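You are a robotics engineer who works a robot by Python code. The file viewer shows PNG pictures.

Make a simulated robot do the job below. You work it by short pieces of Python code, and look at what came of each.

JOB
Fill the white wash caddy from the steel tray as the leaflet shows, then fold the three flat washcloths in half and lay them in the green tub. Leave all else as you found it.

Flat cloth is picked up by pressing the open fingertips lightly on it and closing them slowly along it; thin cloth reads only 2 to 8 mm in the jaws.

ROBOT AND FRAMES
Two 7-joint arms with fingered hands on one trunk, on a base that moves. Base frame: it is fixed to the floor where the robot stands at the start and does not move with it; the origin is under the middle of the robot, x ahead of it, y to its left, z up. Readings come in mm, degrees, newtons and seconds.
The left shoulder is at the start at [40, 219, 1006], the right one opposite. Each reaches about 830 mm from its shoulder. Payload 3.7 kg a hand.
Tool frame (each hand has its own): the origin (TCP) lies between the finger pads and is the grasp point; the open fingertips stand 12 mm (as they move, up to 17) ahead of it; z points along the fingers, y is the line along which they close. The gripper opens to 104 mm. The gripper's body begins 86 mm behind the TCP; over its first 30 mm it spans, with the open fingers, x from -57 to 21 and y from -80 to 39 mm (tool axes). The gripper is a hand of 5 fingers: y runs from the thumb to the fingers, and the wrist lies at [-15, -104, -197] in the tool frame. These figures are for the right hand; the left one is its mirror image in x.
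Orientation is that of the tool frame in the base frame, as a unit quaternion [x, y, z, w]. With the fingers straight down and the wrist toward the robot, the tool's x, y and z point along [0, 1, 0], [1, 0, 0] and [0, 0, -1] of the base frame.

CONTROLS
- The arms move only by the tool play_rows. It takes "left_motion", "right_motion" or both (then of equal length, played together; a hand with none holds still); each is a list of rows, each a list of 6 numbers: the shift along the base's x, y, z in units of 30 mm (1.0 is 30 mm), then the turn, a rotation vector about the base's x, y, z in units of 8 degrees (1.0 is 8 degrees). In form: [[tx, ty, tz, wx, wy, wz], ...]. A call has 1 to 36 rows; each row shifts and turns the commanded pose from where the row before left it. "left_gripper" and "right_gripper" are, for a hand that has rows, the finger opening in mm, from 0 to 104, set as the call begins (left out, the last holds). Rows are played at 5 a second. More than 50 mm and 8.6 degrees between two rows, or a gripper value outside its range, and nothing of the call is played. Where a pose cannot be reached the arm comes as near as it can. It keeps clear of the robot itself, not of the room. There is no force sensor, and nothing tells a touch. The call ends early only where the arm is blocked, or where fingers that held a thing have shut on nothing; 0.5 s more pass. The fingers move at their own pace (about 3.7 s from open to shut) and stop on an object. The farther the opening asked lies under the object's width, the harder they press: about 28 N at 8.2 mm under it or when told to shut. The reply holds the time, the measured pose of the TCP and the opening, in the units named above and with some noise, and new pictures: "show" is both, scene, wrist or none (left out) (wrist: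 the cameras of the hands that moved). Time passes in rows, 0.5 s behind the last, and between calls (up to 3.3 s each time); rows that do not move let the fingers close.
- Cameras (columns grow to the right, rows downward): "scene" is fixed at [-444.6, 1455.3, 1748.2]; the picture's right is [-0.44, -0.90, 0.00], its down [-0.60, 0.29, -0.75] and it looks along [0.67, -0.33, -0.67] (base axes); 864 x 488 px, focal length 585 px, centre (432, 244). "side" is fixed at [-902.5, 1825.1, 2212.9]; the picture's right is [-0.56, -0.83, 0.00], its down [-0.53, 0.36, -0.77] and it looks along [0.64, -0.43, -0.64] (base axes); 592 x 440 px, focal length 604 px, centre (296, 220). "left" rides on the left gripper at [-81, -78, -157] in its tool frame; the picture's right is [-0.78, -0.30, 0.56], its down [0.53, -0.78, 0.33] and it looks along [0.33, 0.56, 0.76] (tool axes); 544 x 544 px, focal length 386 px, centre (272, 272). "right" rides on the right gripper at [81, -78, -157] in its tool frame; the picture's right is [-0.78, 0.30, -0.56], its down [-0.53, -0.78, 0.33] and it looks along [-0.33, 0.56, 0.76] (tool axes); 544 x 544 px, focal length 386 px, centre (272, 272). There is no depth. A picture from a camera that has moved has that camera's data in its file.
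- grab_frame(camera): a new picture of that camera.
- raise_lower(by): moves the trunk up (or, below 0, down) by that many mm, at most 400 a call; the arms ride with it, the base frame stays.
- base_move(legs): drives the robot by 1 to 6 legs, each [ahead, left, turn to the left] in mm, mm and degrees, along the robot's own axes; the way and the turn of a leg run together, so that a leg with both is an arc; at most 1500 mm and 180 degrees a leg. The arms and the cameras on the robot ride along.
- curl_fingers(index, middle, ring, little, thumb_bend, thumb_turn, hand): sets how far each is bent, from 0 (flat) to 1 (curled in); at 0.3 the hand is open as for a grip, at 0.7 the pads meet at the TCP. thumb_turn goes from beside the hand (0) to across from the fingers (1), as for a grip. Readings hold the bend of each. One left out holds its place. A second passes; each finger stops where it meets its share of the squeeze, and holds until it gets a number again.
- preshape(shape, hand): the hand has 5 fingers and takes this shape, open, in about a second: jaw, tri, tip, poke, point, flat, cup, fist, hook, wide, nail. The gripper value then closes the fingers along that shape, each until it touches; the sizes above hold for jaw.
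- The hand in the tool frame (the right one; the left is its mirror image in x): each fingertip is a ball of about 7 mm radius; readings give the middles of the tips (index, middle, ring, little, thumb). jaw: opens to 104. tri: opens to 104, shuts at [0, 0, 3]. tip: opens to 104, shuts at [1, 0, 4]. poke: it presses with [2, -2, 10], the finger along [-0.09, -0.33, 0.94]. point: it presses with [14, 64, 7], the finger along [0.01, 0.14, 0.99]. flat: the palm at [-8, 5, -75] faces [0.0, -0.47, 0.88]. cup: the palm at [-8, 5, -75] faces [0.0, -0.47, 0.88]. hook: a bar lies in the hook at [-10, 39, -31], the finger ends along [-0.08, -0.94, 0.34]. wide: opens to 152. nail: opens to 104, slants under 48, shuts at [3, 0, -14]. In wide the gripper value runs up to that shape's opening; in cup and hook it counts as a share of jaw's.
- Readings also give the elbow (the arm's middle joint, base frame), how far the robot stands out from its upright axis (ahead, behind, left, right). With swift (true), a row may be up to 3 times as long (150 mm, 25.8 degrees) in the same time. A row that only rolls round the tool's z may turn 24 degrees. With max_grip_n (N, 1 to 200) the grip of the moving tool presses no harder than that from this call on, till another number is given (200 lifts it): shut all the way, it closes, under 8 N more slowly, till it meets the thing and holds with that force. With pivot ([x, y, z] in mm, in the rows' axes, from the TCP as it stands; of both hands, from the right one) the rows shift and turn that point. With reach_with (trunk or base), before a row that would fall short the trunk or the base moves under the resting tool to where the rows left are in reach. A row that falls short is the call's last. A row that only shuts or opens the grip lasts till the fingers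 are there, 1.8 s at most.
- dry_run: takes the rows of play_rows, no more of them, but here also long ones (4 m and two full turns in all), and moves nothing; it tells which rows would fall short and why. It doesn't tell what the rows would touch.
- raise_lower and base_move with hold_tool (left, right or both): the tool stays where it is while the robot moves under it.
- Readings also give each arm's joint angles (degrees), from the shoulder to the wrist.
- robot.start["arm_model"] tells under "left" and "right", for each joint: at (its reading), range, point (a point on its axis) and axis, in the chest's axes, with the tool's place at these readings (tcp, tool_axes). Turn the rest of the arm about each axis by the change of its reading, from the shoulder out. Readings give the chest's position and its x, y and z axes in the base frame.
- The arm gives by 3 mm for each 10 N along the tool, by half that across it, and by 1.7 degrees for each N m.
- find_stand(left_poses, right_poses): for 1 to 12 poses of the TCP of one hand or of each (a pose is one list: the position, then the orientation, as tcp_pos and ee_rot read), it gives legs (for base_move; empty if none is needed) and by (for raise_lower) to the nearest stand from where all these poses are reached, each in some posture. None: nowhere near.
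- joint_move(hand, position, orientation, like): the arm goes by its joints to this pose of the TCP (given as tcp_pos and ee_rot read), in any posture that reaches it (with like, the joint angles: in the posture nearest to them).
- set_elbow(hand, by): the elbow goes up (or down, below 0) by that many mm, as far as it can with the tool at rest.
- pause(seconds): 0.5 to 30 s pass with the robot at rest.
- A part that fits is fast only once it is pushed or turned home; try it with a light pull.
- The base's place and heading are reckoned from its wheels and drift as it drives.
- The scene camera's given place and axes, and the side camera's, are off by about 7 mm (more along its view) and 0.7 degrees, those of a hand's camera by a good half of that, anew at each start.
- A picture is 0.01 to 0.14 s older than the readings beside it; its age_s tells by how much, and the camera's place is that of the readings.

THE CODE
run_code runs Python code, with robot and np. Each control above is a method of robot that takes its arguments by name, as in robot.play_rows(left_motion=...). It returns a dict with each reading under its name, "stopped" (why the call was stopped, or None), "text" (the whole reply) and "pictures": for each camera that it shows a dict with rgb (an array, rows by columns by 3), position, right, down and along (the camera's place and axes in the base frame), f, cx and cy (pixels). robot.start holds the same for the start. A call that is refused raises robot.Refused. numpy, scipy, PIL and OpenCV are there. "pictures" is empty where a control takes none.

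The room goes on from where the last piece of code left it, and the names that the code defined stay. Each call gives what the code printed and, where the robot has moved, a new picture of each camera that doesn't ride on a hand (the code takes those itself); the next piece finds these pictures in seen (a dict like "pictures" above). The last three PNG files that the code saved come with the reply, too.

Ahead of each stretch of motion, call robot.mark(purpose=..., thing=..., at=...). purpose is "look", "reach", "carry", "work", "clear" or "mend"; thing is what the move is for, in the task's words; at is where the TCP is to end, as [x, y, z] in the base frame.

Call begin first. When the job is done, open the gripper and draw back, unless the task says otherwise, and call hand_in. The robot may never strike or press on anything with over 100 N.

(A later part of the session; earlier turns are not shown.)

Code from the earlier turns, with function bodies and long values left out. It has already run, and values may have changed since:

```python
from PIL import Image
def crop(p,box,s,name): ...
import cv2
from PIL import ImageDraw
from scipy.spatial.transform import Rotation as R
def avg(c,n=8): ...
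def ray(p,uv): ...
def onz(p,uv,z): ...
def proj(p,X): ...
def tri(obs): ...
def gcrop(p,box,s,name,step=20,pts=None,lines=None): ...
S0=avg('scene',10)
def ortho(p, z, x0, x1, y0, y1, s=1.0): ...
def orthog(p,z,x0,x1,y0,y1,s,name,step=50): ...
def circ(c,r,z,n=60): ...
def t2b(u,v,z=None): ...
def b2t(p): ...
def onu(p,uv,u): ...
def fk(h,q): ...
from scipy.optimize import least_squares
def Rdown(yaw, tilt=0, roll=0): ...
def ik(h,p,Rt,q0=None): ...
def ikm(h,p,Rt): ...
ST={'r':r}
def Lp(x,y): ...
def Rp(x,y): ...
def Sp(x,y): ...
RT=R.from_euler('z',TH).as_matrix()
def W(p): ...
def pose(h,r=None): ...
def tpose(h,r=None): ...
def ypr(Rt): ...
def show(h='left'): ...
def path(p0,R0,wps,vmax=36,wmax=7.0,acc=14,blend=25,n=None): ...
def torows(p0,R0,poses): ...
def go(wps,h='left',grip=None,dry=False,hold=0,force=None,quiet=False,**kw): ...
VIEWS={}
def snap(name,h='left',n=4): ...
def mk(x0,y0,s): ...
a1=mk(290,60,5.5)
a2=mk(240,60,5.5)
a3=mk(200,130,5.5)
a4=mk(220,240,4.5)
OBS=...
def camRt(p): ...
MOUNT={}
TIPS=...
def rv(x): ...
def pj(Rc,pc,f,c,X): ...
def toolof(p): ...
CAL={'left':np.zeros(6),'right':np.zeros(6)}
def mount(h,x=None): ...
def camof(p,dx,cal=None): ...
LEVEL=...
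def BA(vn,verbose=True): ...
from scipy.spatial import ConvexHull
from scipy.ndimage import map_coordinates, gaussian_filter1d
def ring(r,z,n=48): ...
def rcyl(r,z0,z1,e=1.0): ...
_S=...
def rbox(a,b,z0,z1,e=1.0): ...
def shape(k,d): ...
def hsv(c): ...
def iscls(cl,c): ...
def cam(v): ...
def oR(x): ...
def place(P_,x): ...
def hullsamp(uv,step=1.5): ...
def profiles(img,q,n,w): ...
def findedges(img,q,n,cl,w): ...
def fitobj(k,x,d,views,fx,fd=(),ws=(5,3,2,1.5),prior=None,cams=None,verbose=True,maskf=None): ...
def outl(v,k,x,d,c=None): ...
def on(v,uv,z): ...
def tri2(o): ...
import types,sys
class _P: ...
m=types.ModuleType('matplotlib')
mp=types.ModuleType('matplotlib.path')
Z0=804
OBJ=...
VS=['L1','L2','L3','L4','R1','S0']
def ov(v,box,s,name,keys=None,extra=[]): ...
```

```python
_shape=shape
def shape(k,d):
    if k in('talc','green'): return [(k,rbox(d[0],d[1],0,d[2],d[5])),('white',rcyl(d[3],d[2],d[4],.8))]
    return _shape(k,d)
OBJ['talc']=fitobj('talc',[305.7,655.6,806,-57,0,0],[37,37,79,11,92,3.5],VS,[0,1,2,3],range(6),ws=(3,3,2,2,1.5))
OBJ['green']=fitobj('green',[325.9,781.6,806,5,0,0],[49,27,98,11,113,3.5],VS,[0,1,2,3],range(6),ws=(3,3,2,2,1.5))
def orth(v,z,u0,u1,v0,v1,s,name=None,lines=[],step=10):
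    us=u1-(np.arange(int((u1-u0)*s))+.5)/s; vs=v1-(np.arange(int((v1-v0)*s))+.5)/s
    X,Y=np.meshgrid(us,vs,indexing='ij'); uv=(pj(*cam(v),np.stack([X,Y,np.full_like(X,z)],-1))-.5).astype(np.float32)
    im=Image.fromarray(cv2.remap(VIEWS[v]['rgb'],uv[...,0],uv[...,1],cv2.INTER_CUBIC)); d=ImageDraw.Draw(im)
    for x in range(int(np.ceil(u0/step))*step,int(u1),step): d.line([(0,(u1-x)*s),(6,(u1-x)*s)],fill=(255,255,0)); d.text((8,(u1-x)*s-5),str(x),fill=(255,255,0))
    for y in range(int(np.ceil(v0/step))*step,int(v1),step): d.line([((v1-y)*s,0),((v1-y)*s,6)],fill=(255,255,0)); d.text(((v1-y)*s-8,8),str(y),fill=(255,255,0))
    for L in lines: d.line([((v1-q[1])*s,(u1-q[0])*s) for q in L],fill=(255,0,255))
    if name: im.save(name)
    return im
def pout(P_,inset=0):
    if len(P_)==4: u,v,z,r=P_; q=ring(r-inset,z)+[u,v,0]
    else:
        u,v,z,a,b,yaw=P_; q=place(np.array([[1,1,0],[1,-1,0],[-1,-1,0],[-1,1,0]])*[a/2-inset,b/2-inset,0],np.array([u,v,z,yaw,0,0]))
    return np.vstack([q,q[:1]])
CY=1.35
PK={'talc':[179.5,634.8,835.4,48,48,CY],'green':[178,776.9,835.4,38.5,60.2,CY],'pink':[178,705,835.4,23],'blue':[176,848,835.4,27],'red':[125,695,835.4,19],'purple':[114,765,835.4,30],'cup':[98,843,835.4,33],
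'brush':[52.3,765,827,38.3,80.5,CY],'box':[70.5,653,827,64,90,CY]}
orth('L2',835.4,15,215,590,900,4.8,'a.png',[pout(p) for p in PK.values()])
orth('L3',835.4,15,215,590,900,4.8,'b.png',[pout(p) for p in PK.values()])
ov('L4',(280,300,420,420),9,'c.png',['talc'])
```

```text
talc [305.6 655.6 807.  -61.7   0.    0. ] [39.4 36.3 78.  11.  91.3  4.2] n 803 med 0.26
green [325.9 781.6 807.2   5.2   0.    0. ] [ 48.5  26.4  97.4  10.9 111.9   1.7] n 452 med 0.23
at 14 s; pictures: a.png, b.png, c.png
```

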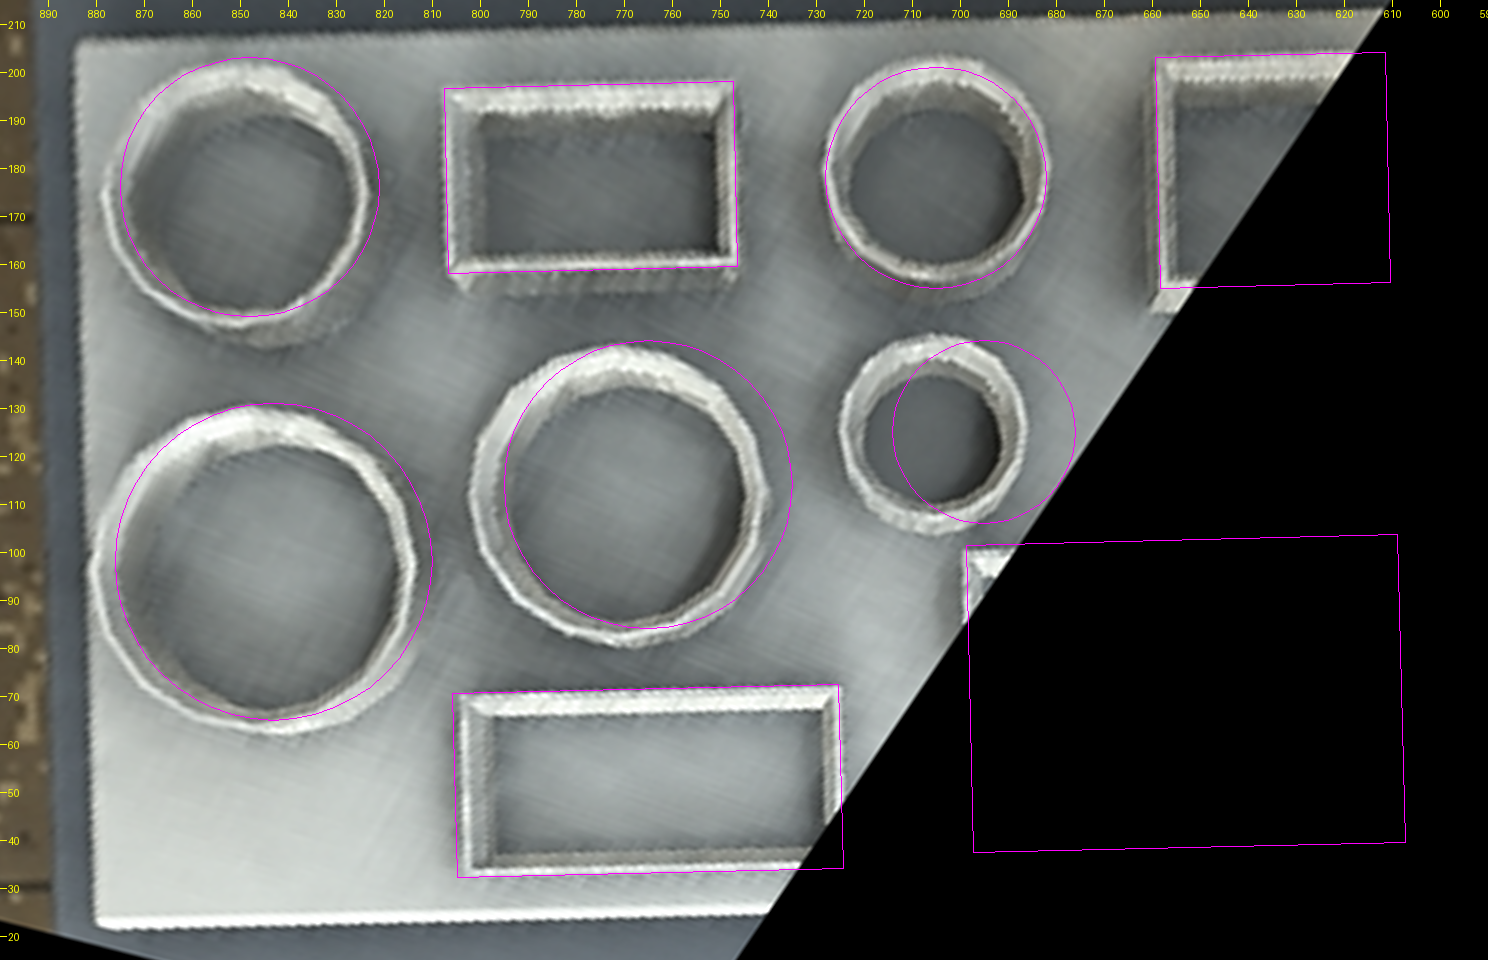

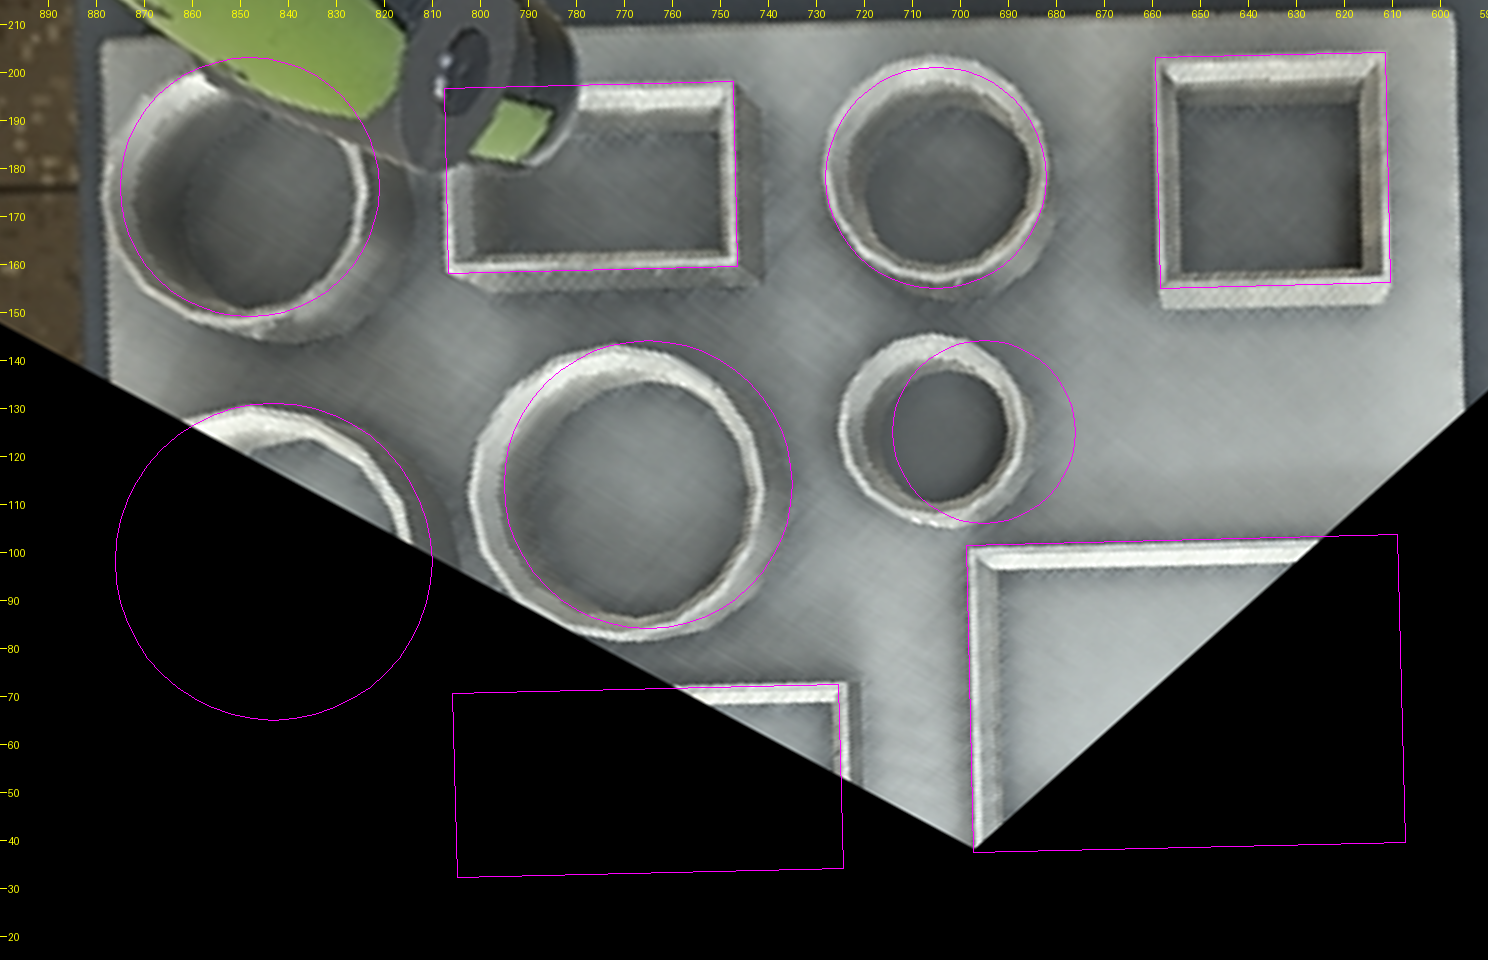

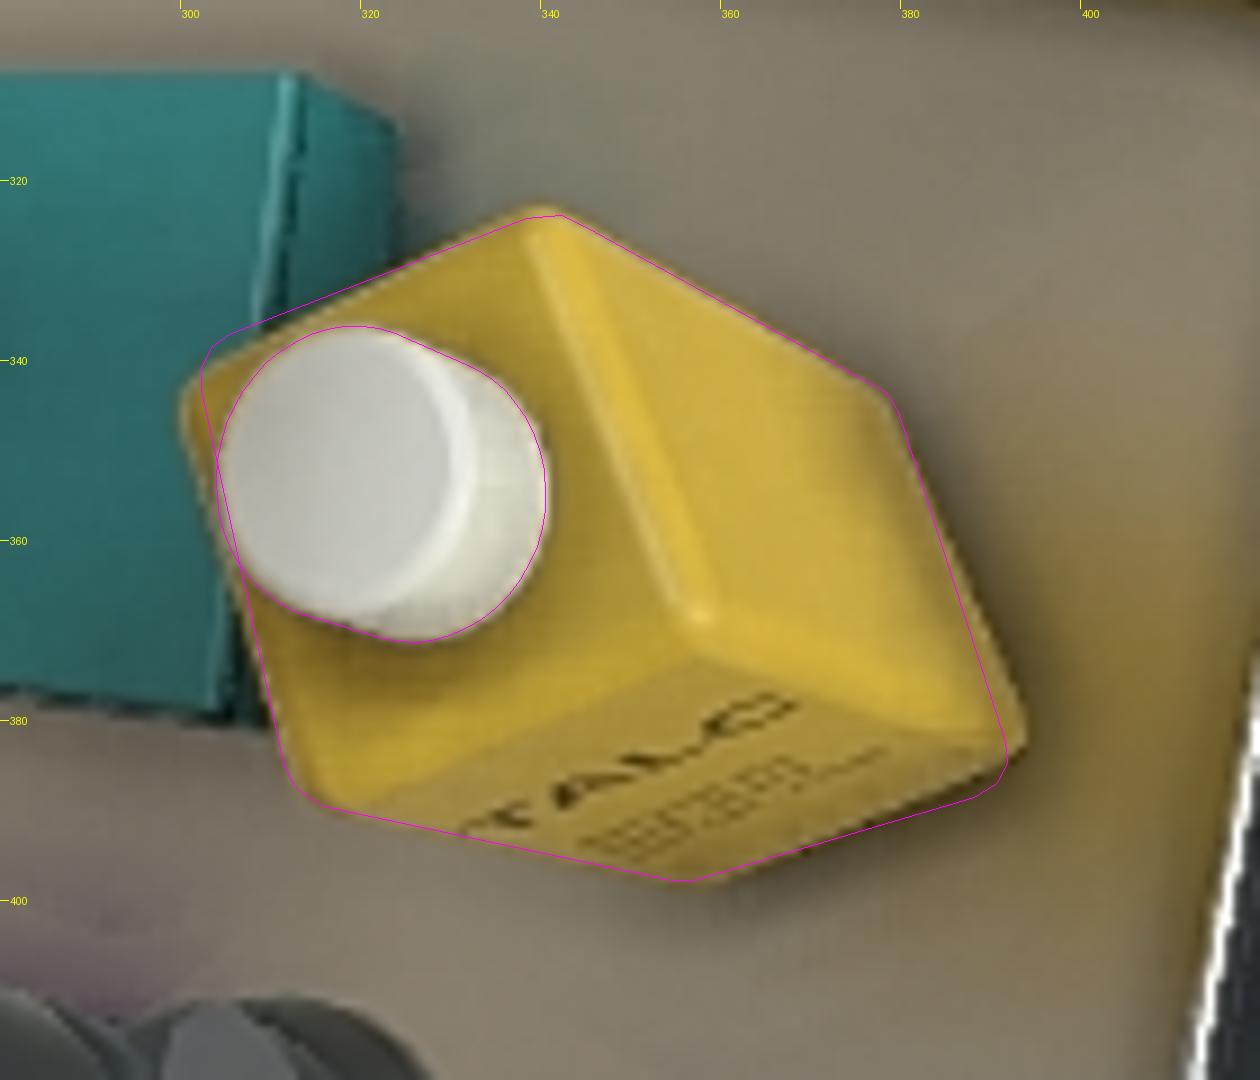

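```python
def hullsamp2(uv,step=1.5):
    hv=ConvexHull(uv).vertices; hv=np.r_[hv,hv[0]]; H=uv[hv]; e=np.diff(H,axis=0); l=np.linalg.norm(e,axis=1); s=np.r_[0,np.cumsum(l)]
    x=np.arange(step/2,s[-1],step); i=np.searchsorted(s,x)-1; w=(x-s[i])/l[i]
    return H[i]+e[i]*w[:,None],np.stack([e[i,1],-e[i,0]],-1)/l[i,None],hv[i],hv[i+1],w
def findedges(img,q,n,cl,w):
    t,pr=profiles(img,q,n,w); g=np.linalg.norm(gaussian_filter1d(pr,2.5,axis=1,order=1),axis=2)*4
    N=len(t); c=iscls(cl,pr.reshape(-1,3)).reshape(len(q),N)
    ok=np.zeros_like(c); ok[:,12:N-12]=c[:,12-7:N-12-7]&c[:,12-11:N-12-11]&~c[:,12+9:N-12+9]
    pk=np.zeros_like(c); pk[:,1:-1]=(g[:,1:-1]>=g[:,:-2])&(g[:,1:-1]>g[:,2:])
    sc=g*(ok&pk); j=sc.argmax(1); good=sc.max(1)>6
    good&=(q[:,0]>4)&(q[:,1]>4)&(q[:,0]<img.shape[1]-4)&(q[:,1]<img.shape[0]-4)
    return q+n*t[j][:,None],good
def fitobj(k,x,d,views,fx,fd=(),ws=(5,3,2,1.5),prior=None,cams=None,verbose=True,maskf=None):
    x=np.array(x,float);d=np.array(d,float);fx=list(fx);fd=list(fd); x0=x.copy(); d0=d.copy()
    cams=cams or {v:cam(v) for v in views}
    for w in ws:
        E=[]; sh=shape(k,d)
        for v in views:
            for i,(cl,P_) in enumerate(sh):
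                q,n,ia,ib,wt=hullsamp2(pj(*cams[v],place(P_,x)))
                e,m=findedges(VIEWS[v]['rgb'],q,n,cl,w if v[0] in 'LR' else min(w,2.5))
                if i==0 and len(sh)>1: m&=~_P(pj(*cams[v],place(sh[1][1],x))).contains_points(q,radius=4)
                if maskf is not None: m&=maskf(v,e)
                if m.any(): E.append((v,i,e[m],n[m],ia[m],ib[m],wt[m,None]))
        def f(y):
            xx=x.copy();dd=d.copy();xx[fx]=y[:len(fx)];dd[fd]=y[len(fx):]; sh=[place(P_,xx) for _,P_ in shape(k,dd)]; res=[]
            for v,i,e,n,ia,ib,wt in E:
                uv=pj(*cams[v],sh[i]); res.append(((uv[ia]*(1-wt)+uv[ib]*wt-e)*n).sum(1))
            res.append((dd-d0)[fd]*.1); res.append((xx-x0)[fx]*.02)
            if prior is not None: res.append(prior(xx))
            return np.concatenate(res)
        s=least_squares(f,np.r_[x[fx],d[fd]],loss='cauchy',f_scale=max(.4,w/4)); x[fx]=s.x[:len(fx)]; d[fd]=s.x[len(fx):]
    if verbose: print(k,x.round(1),d.round(1),'n',len(s.fun),'med',np.median(np.abs(s.fun)).round(2))
    ST['E']=E
    return x,d
for k,(x,d) in OBJ.items():
    fx=[0,1]+([3] if k in('talc','green','soap','box','lid','brush') else [])+([2] if k in('talc','blue','green') else [])
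    OBJ[k]=fitobj(k,x,d,VS,fx,range(len(d)),ws=(4,3,3,2,1.5))
PK.update({'blue':[174.6,850.8,835.4,27.6],'pink':[179.7,705.0,835.4,23.4],'red':[125.8,705.6,835.4,19.5],'purple':[112.7,771.5,835.4,30.7],'cup':[97.3,847.6,835.4,33.9]})
orth('L2',835.4,15,215,590,900,4.8,'a.png',[pout(p) for p in PK.values()])
orth('S0',827,15,215,590,900,4.8,'b.png',[pout(PK[k]) for k in ('brush','box')])
ov('L4',(280,300,420,420),9,'c.png',['talc'])
```

```text
talc [305.6 655.6 805.9 -56.6   0.    0. ] [37.5 37.  79.4 11.1 92.3  3.2] n 818 med 0.25
green [325.8 781.5 806.8   4.6   0.    0. ] [ 48.1  26.6  98.   10.9 112.4   2. ] n 450 med 0.25
pink [479.1 650.9 804.    0.    0.    0. ] [ 17.9  89.2  99.3  11.4 117.4] n 573 med 0.25
blue [316.7 732.5 805.8   0.    0.    0. ] [ 21.8  97.  107.9  11.3 126.9] n 558 med 0.24
cup [312.2 844.4 804.    0.    0.    0. ] [27.9 76.4] n 159 med 0.23
purple [400.9 733.3 804.    0.    0.    0. ] [24.9 50.7] n 216 med 0.24
red [437.9 873.3 804.    0.    0.    0. ] [13.5 77.1  7.8] n 202 med 0.23
soap [480.6 720.3 804.   -4.9   0.    0. ] [34.7 61.1 41.   7.8] n 247 med 0.19
box [467.3 818.  804.   -6.7   0.    0. ] [79.5 52.5 33.7] n 323 med 0.27
lid [399.9 648.5 804.    6.4   0.    0. ] [90.6 63.9 25.9] n 559 med 0.23
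brush [379.9 831.1 804.    8.5   0.    0. ] [26.4 63.  13.5 34.4] n 140 med 0.2
at 14 s; pictures: a.png, b.png, c.png
```

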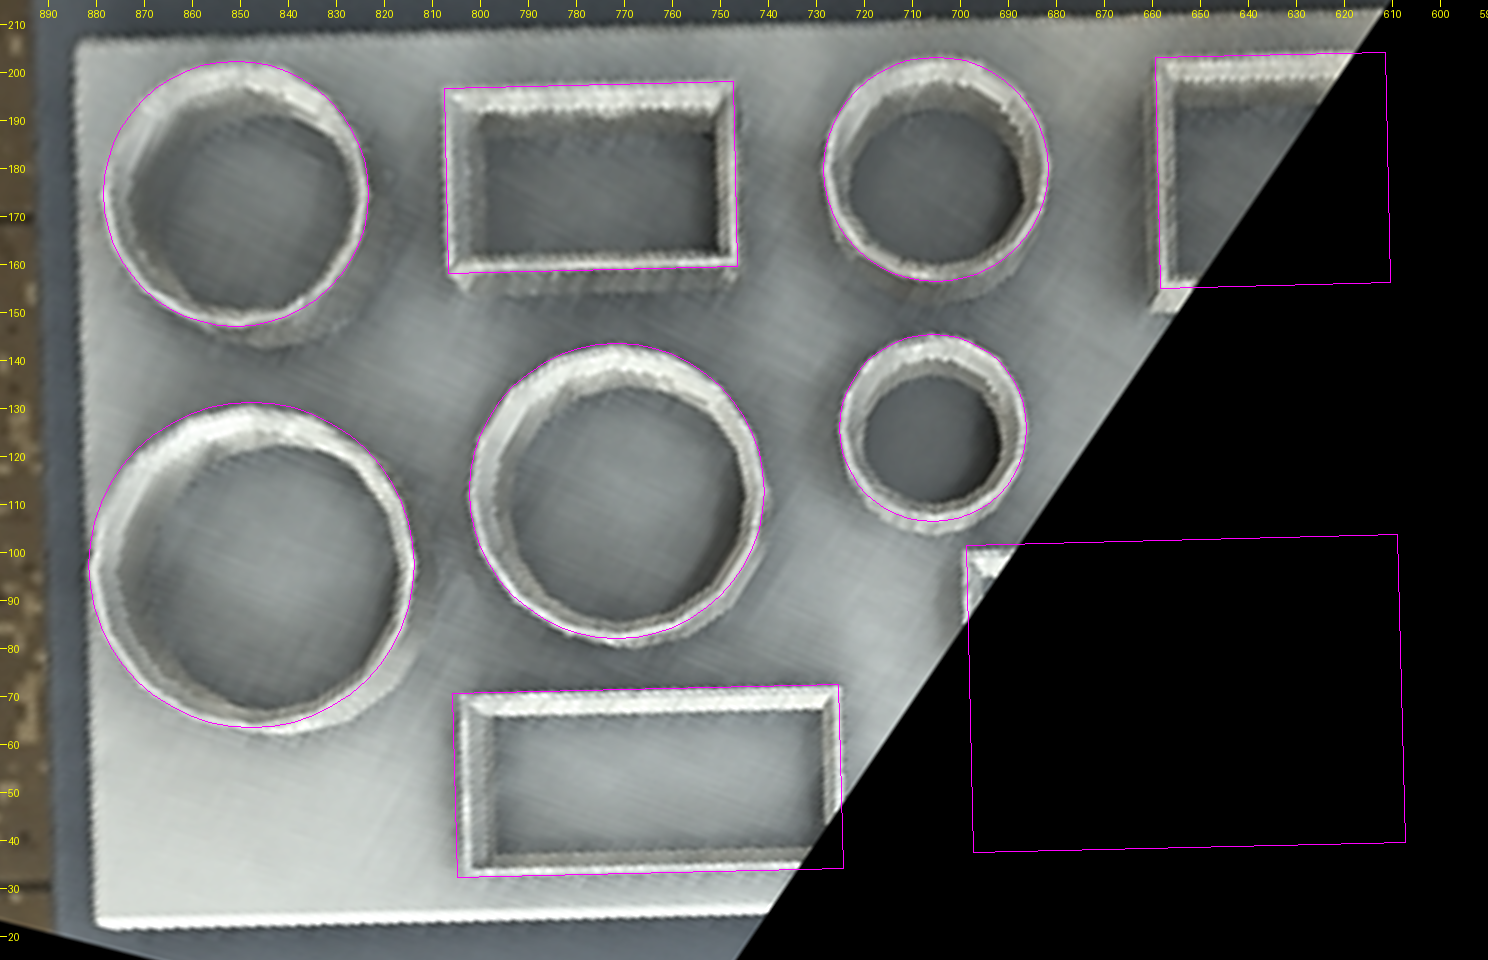

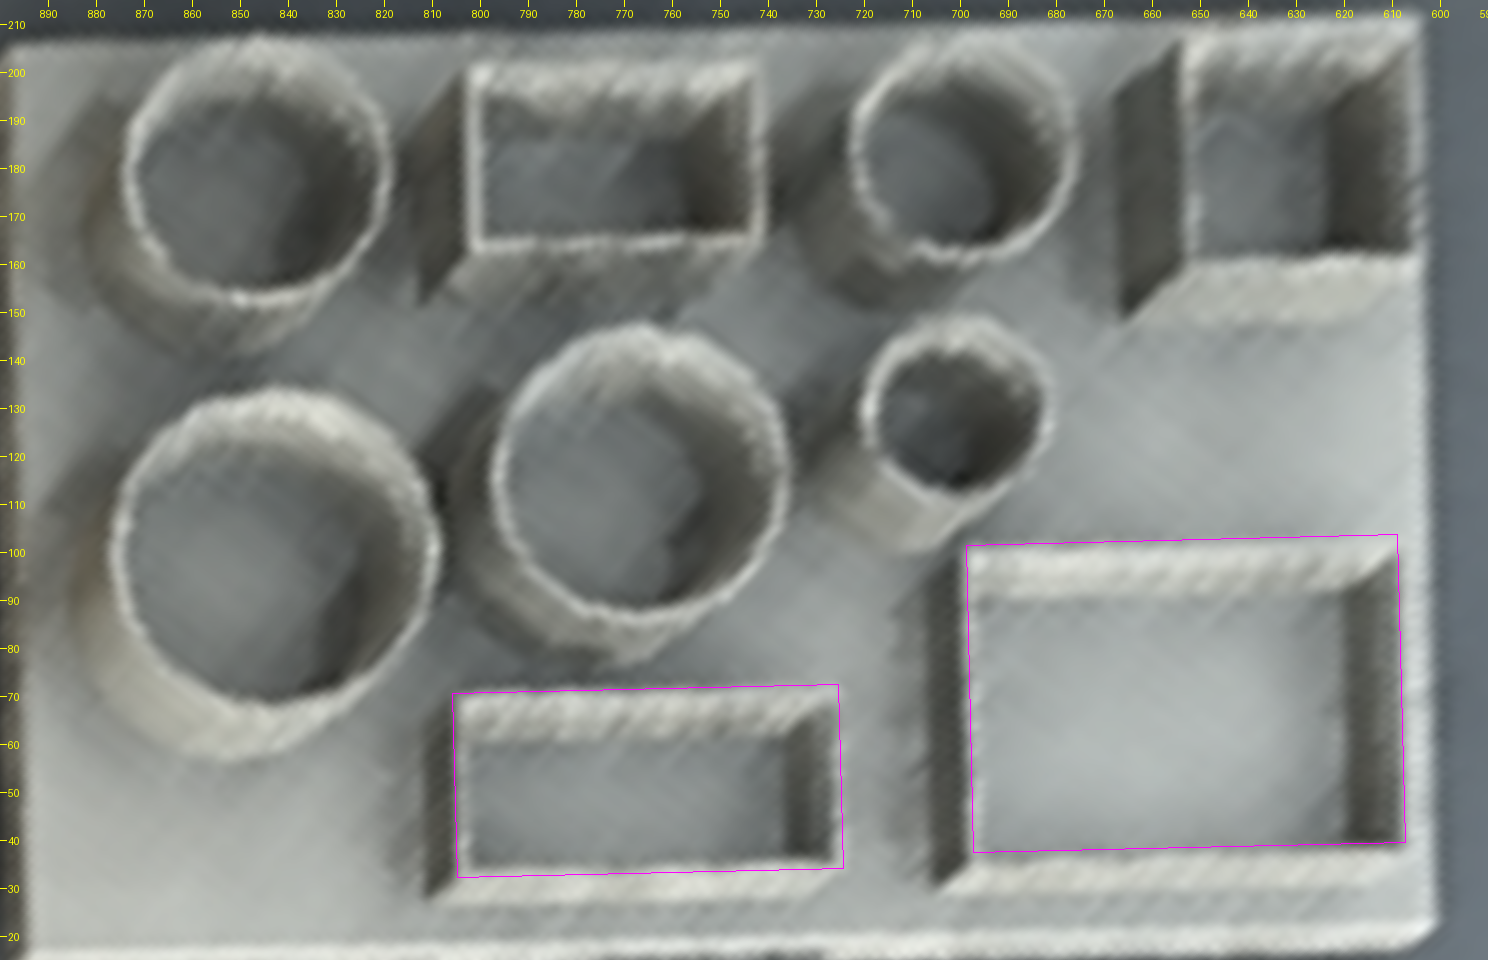

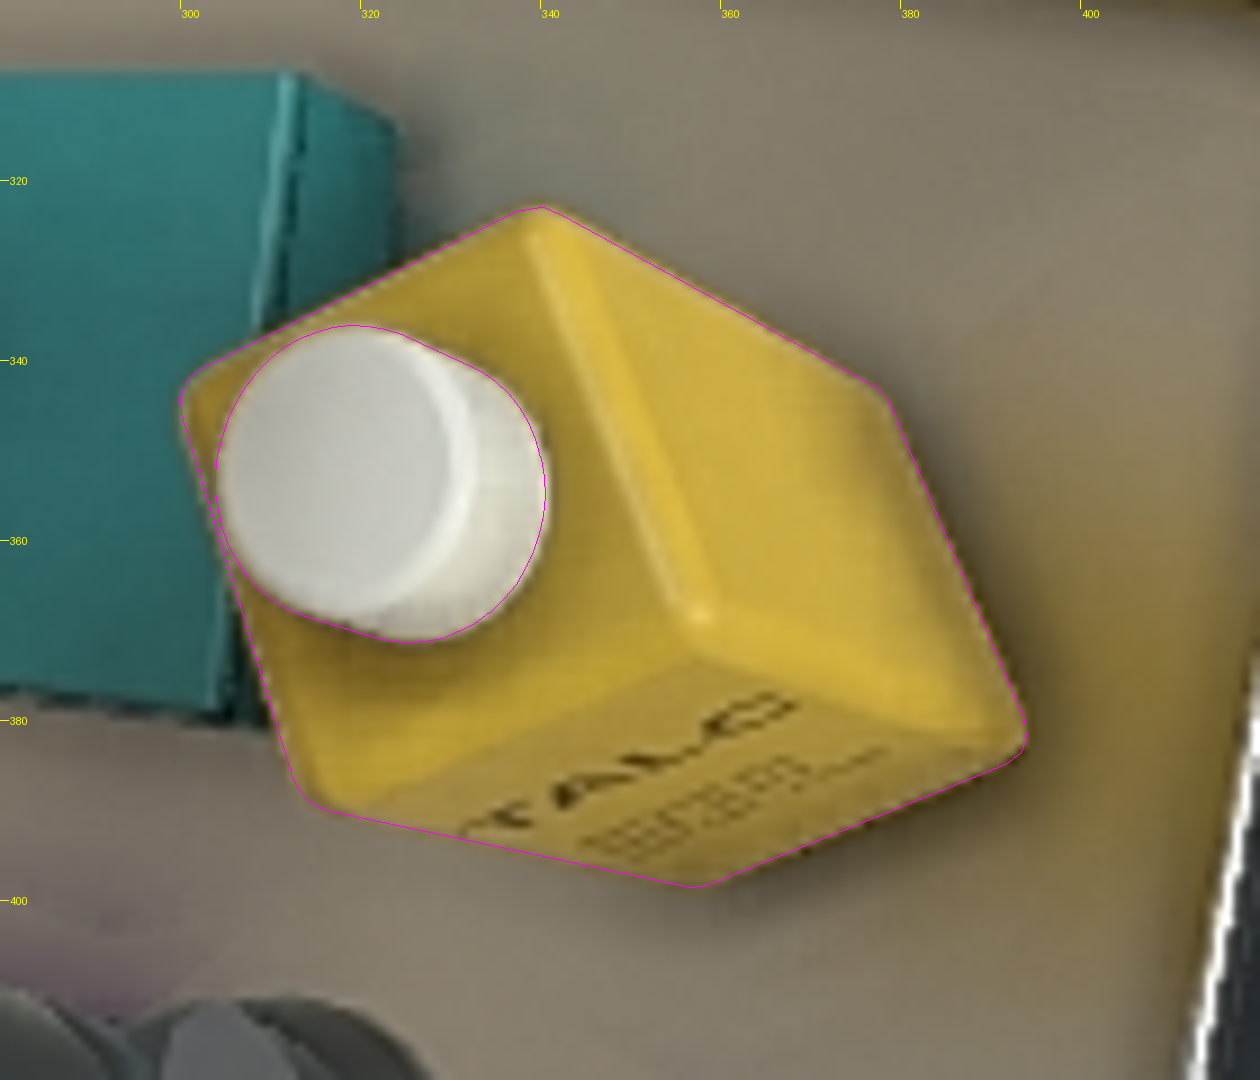

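```python
Z0=806
for k in ('pink','cup','purple','red','soap','box','lid','brush'):
    x,d=OBJ[k]; x=x.copy(); x[2]=Z0
    OBJ[k]=fitobj(k,x,d,VS,[0,1]+([3] if k in('soap','box','lid','brush') else []),range(len(d)),ws=(3,3,2,1.5))
def mark(purpose,thing,p): robot.mark(purpose=purpose,thing=thing,at=[round(float(x)) for x in W(p)])
def grip(val,force=None,h='left',n=1):
    a={h+'_motion':[[0]*6]*n,h+'_gripper':val}
    if force: a['max_grip_n']=force
    r=robot.play_rows(**a); ST['r']=r; show(h); print(r[h+'_fingertips']); return r
G=(305.5,654.7,875.5)
mark('reach','talc bottle',G)
go([((305.5,654.7,915),Rdown(-56.6)),(G,None)],grip=60,vmax=22,acc=8,blend=12)
snap('L5',n=2)
grip(0,10)
snap('L6',n=3)
Image.fromarray(np.hstack([np.array(gcrop(VIEWS[v],(180,200,480,500),2.5,None)) for v in('L5','L6')])).save('a.png')
```

```text
pink [478.7 651.  806.    0.    0.    0. ] [ 17.9  87.6  97.7  11.3 115.9] n 574 med 0.25
cup [311.1 844.1 806.    0.    0.    0. ] [27.8 76.2] n 167 med 0.24
purple [399.9 733.2 806.    0.    0.    0. ] [24.9 49.9] n 215 med 0.24
red [437.1 873.1 806.    0.    0.    0. ] [13.7 76.4  8.5] n 202 med 0.22
soap [479.8 720.3 806.   -5.1   0.    0. ] [35.5 60.7 39.1  7.5] n 252 med 0.22
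box [466.6 817.9 806.   -6.6   0.    0. ] [80.3 52.3 32. ] n 325 med 0.27
lid [399.3 648.4 806.    6.3   0.    0. ] [91.3 63.7 24.2] n 562 med 0.24
brush [379.5 831.  806.    8.7   0.    0. ] [26.6 63.2 12.3 32.7] n 136 med 0.16
left tcp [304.3 655.6 894.6] ypr [-56.9   0.2   0.4] open 60.5 q [-66. 143.  32.  84. 164. -25. -66.] elb [  36.  841. 1266.] chest z 1176.1 stopped None
left tcp [304.4 655.9 894.1] ypr [-56.8   0.1   0.5] open 5.1 q [-66. 143.  32.  84. 164. -25. -66.] elb [  36.  841. 1266.] chest z 1176.1 stopped None
[[-7.8, 18.9, 3.0], [8.5, 1.9, 4.7], [24.9, -7.6, -61.3], [35.8, -6.5, -66.9], [-1.7, -4.3, 2.3]]
at 19 s; pictures: scene, side, a.png
```

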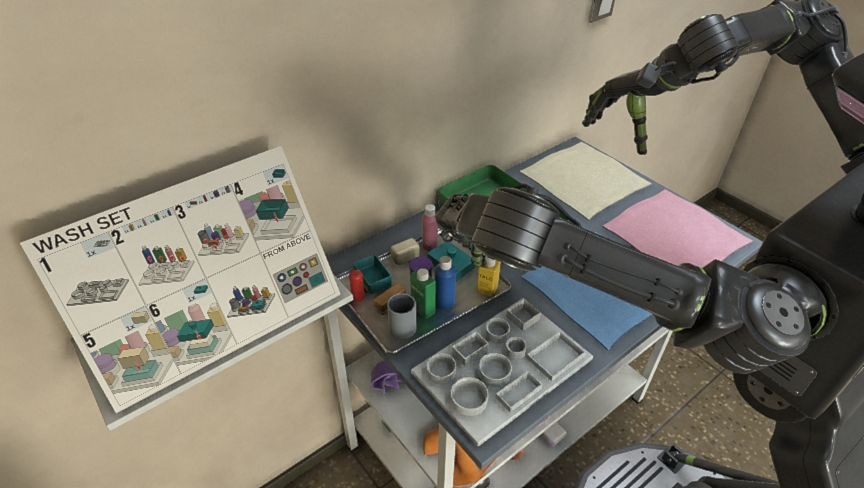

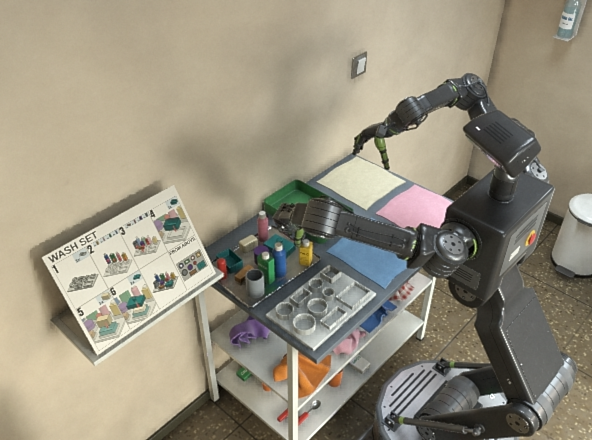

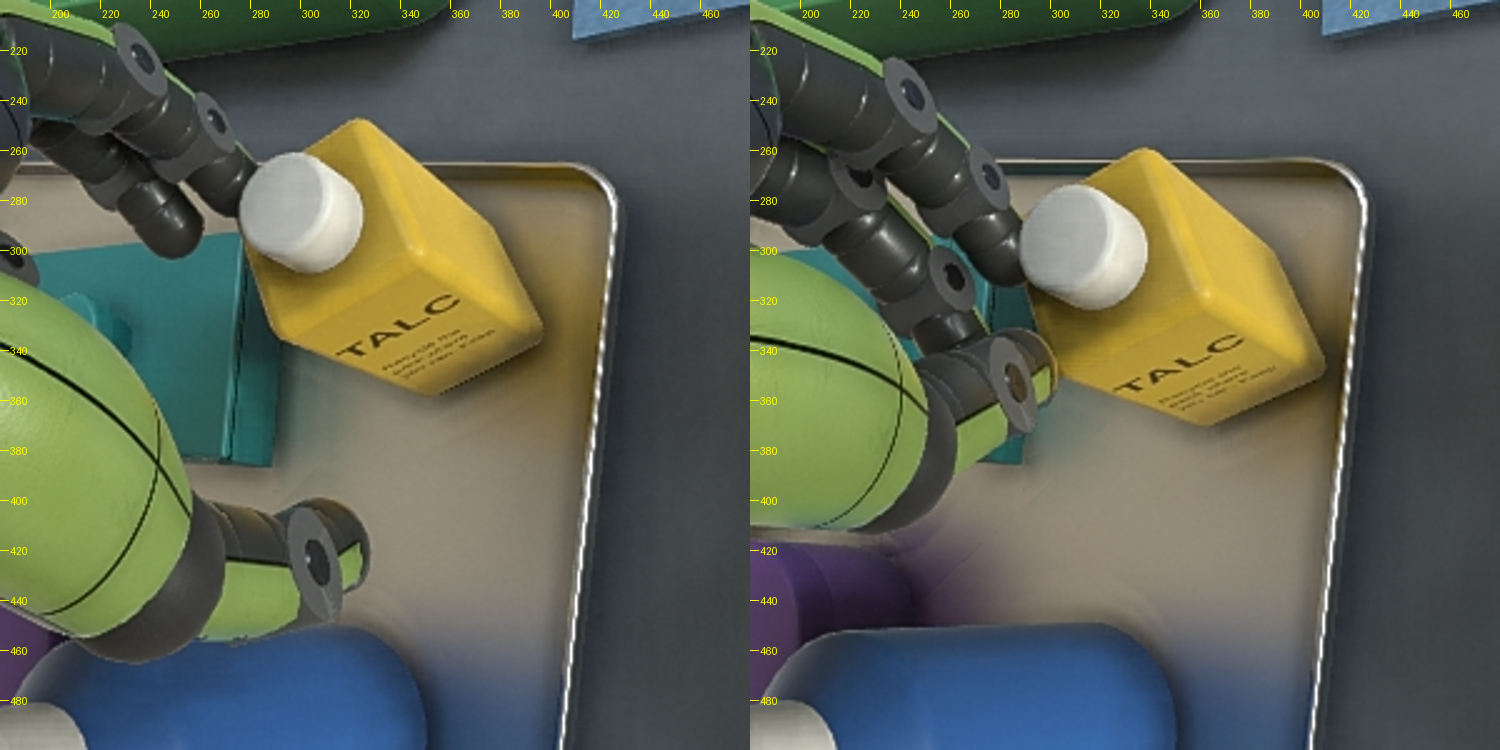

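```python
print(ST['r']['text'])
S1=avg('scene',6); S1['dx']=S0['dx']; VIEWS['S1']=S1
for v in ('L5','L6'): VIEWS[v]['dx']=VIEWS['L4']['dx']
for v,uv in (('L5',(180+282/2.5,200+197/2.5)),('L6',(180+(1063-750)/2.5,200+232/2.5))):
    c=on(v,uv,898.2); print(c)
    x=OBJ['talc'][0].copy(); x[:2]=c[:2]
    xx,_=fitobj('talc',x,OBJ['talc'][1],[v],[0,1,3],ws=(8,6,4,3,2))
OBJ['talc']=(xx,OBJ['talc'][1])
ov('L6',(0,0,544,544),2,'a.png'); ov('S1',(335,180,535,345),6,'b.png')
```

```text
time_s: 19.3
left_tcp_pos: [305.8, 997.3, 894.1]
left_ee_rot: [0.924, 0.383, 0.004, -0.001]
left_opening: 5.1
left_shape: tri
left_bend: [0.62, 0.71, 0.99, 1.0, 0.71, 1.0]
left_fingertips: [[-7.8, 18.9, 3.0], [8.5, 1.9, 4.7], [24.9, -7.6, -61.3], [35.8, -6.5, -66.9], [-1.7, -4.3, 2.3]]
left_joint angles: [-66.2, 143.0, 31.7, 83.9, 163.6, -25.2, -66.3]
left_elbow: [5.0, 1123.2, 1266.0]
right_tcp_pos: [217.2, 786.6, 1187.5]
right_ee_rot: [0.628, 0.778, -0.001, -0.001]
right_opening: 103.6
right_shape: jaw
right_bend: [0.3, 0.3, 0.3, 0.3, 0.3, 0.97]
right_fingertips: [[6.1, 58.2, 2.6], [-11.4, 58.3, 4.6], [-28.3, 59.5, 0.1], [-43.4, 56.9, -18.9], [-0.6, -59.5, 2.0]]
right_joint angles: [121.1, 14.3, -83.2, 101.8, -94.5, 96.0, -93.5]
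right_elbow: [165.1, 461.9, 1339.9]
left joints allow a turn about the tool's z of: [0.0, -10.0]
trunk travel left (down, up): [-413.0, 58.0]
robot x, y, heading: [-194.9, 670.7, 11.9]
stands out: [610.0, 330.0, 480.0, 330.0]
chest position: [-189.0, 673.8, 1176.1]
chest axes: [[0.979, 0.204, -0.0025], [-0.204, 0.979, -0.0011], [0.0022, 0.0016, 1.0]]
[300.01928058 625.33539533 898.2       ]
talc [299.4 626.8 805.9 -58.8   0.    0. ] [37.5 37.  79.4 11.1 92.3  3.2] n 232 med 0.24
[291.26974088 632.8619941  898.2       ]
talc [290.4 634.1 805.9 -60.5   0.    0. ] [37.5 37.  79.4 11.1 92.3  3.2] n 229 med 0.26
at 19 s; pictures: a.png, b.png
```

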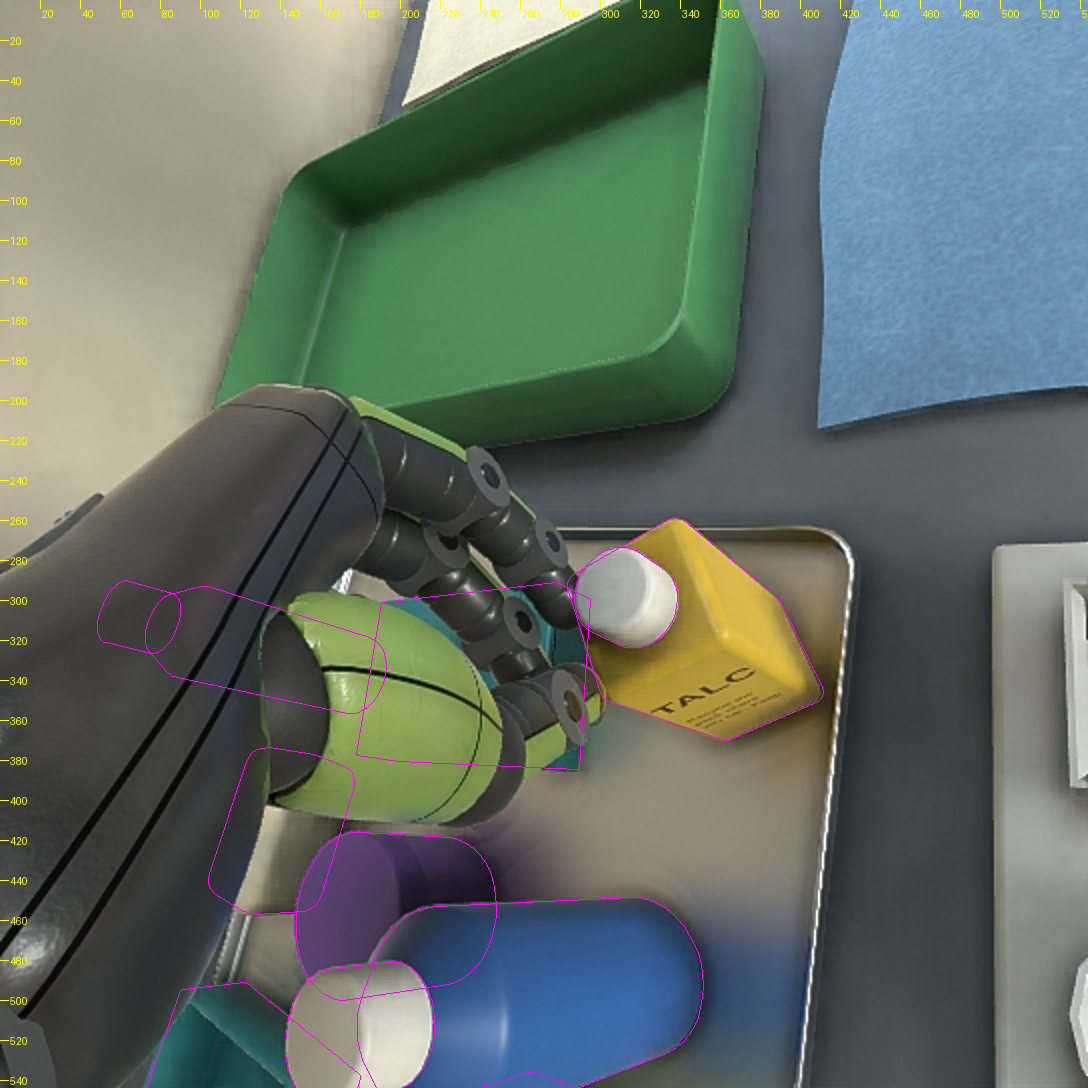

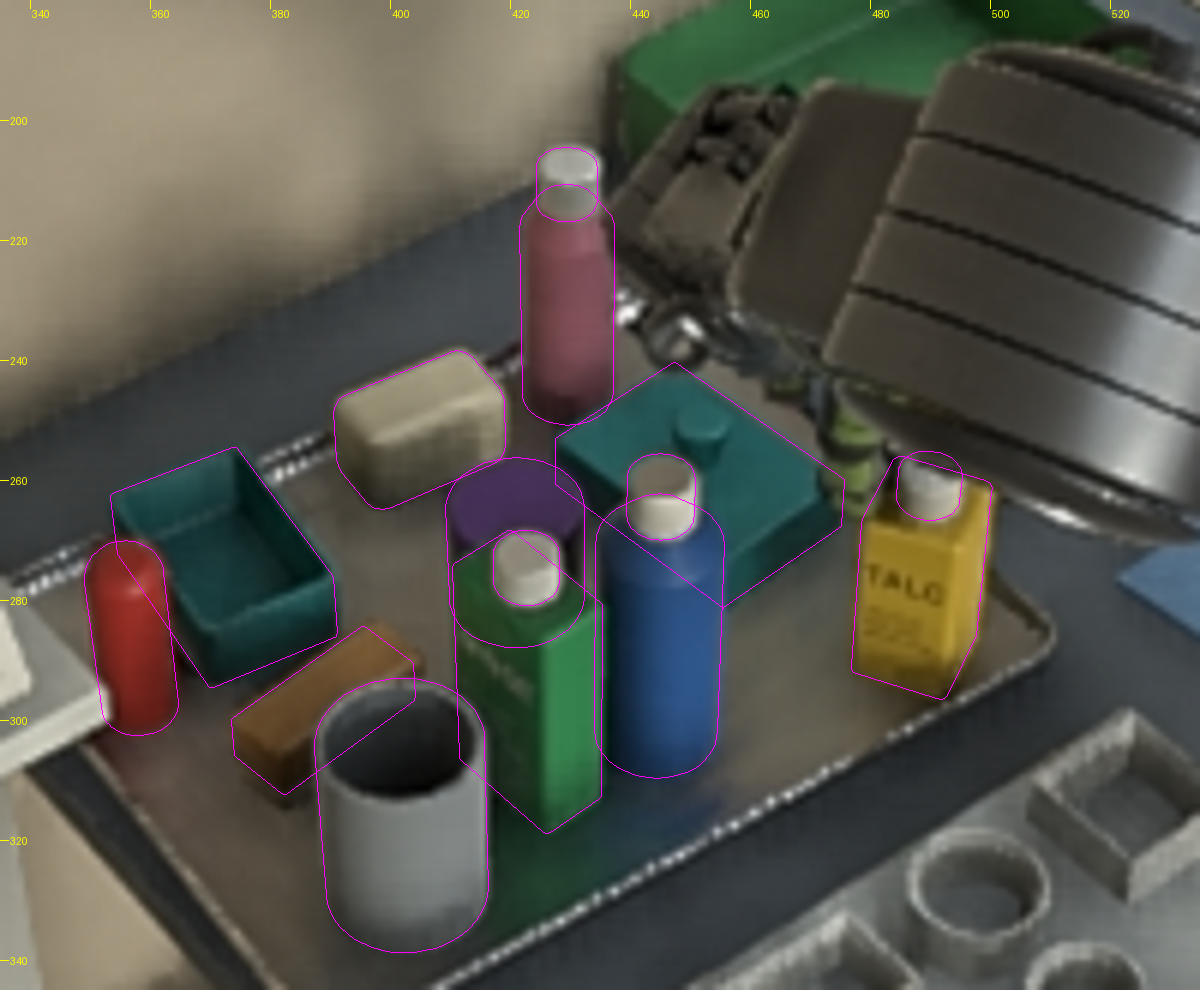

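```python
def chest(r=None):
    r=r or ST['r']; return b2t(r['chest position']),RT.T@np.array(r['chest axes']).T
def fkT(h,q):
    pc,Rc=chest(); a,b,P_=fk(h,q); return pc+Rc@a,Rc@b,[pc+Rc@x for x in P_]
def ikT(h,p,Rt,q0):
    pc,Rc=chest(); return ik(h,Rc.T@(np.array(p,float)-pc),Rc.T@Rt,q0)
a,b,_=fkT('left',ST['r']['left_joint angles']); print('fk check',a.round(1),ypr(b).round(1))
qA,e=ikT('left',(300,665,1040),Rdown(-50),[-62,131,48,93,127,-37,-31]); print(qA.round(0),e)
qB,e=ikT('left',(285,640,1020),Rdown(-60),[70,45,-65,95,90,-65,-20]); print(qB.round(0),e,fkT('left',qB)[2][3].round(0))
for t in np.linspace(0,1,9):
    a,b,P_=fkT('left',qA*(1-t)+qB*t); print(a.round(0),ypr(b).round(0),P_[3].round(0),P_[5].round(0))
go([((306,660,930),Rdown(-55)),((300,665,1040),Rdown(-50))],dry=True,vmax=25,acc=6)
```

```text
fk check [304.5 654.4 896.3] [-56.7   0.1   0.5]
[-56. 132.  50.  89. 130. -44. -29.] 0.0064064332247725135
[ 80.  51. -67.  90.  98. -70. -24.] 0.0007140493855654536 [   6.  892. 1146.]
[ 300.  665. 1040.] [-50.   0.   0.] [ -14.  883. 1291.] [ 244.  755. 1237.]
[ 286.  795. 1077.] [-38.  -0.   5.] [ -82.  921. 1304.] [ 202.  855. 1275.]
[ 248.  888. 1083.] [-28.   1.   5.] [-142.  950. 1285.] [ 151.  936. 1278.]
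[ 214.  932. 1057.] [-22.   3.   0.] [-181.  968. 1241.] [ 112.  987. 1248.]
[ 203.  925. 1016.] [-21.   4.  -6.] [-188.  975. 1186.] [ 104. 1000. 1202.]
[217. 875. 983.] [-26.   6. -11.] [-163.  970. 1137.] [ 129.  976. 1162.]
[245. 798. 973.] [-35.   7. -13.] [-113.  954. 1109.] [ 175.  917. 1149.]
[270. 713. 988.] [-48.   5.  -9.] [ -52.  927. 1111.] [ 220.  834. 1170.]
[ 285.  640. 1020.] [-60.   0.   0.] [   6.  892. 1146.] [ 246.  738. 1217.]
every row is in reach
left fingertips at the last pose, as now bent (base frame): [[310.0, 987.0, 1037.0], [306.0, 1010.0, 1036.0], [310.0, 1029.0, 1101.0], [317.0, 1038.0, 1107.0], [295.0, 1006.0, 1038.0]]
at 19 s; pictures: scene, side
```

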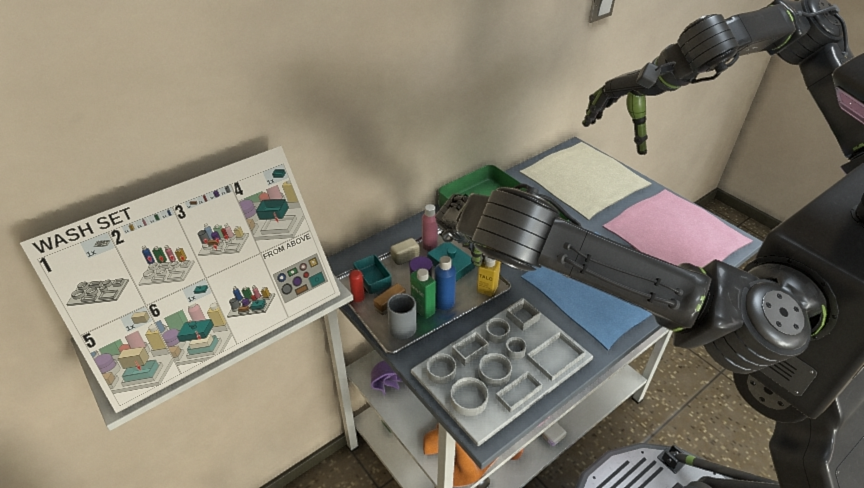

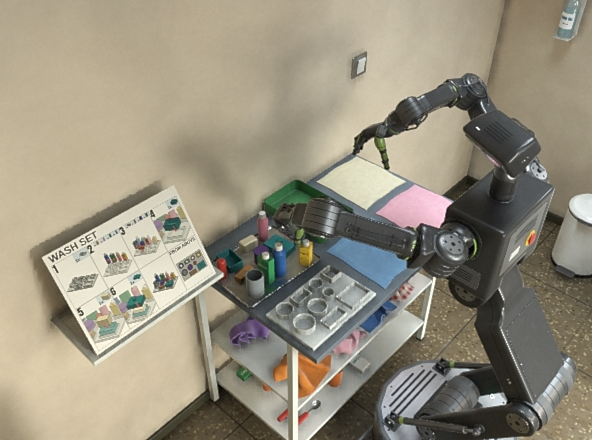

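```python
mark('mend','talc bottle',(285,640,1040))
go([((308,660,925),Rdown(-55)),((295,668,1045),Rdown(-50))],vmax=25,acc=6,blend=12,grip=12)
def quat(Rt): return [float(x) for x in R.from_matrix(RT@Rt).as_quat()]
qB,e=ikT('left',(275,645,1040),Rdown(-55),[70,45,-65,95,90,-65,-20])
try:
    r=robot.joint_move(hand='left',position=[float(x) for x in W((275,645,1040))],orientation=quat(Rdown(-55)),like=[float(x) for x in qB]); ST['r']=r; show()
except robot.Refused as e: print('refused',e)
```

```text
left tcp [ 294.9  667.7 1044.4] ypr [-50.1  -0.3  -0.1] open 13.0 q [-49. 136.  39.  90. 140. -40. -34.] elb [ -21.  871. 1320.] chest z 1175.2 stopped None
left tcp [ 274.9  645.3 1039.7] ypr [-55.2   0.3   0. ] open 13.0 q [ 83.  53. -68.  94.  97. -70. -16.] elb [  -6.  902. 1157.] chest z 1175.5 stopped None
at 27 s; pictures: scene, side
```

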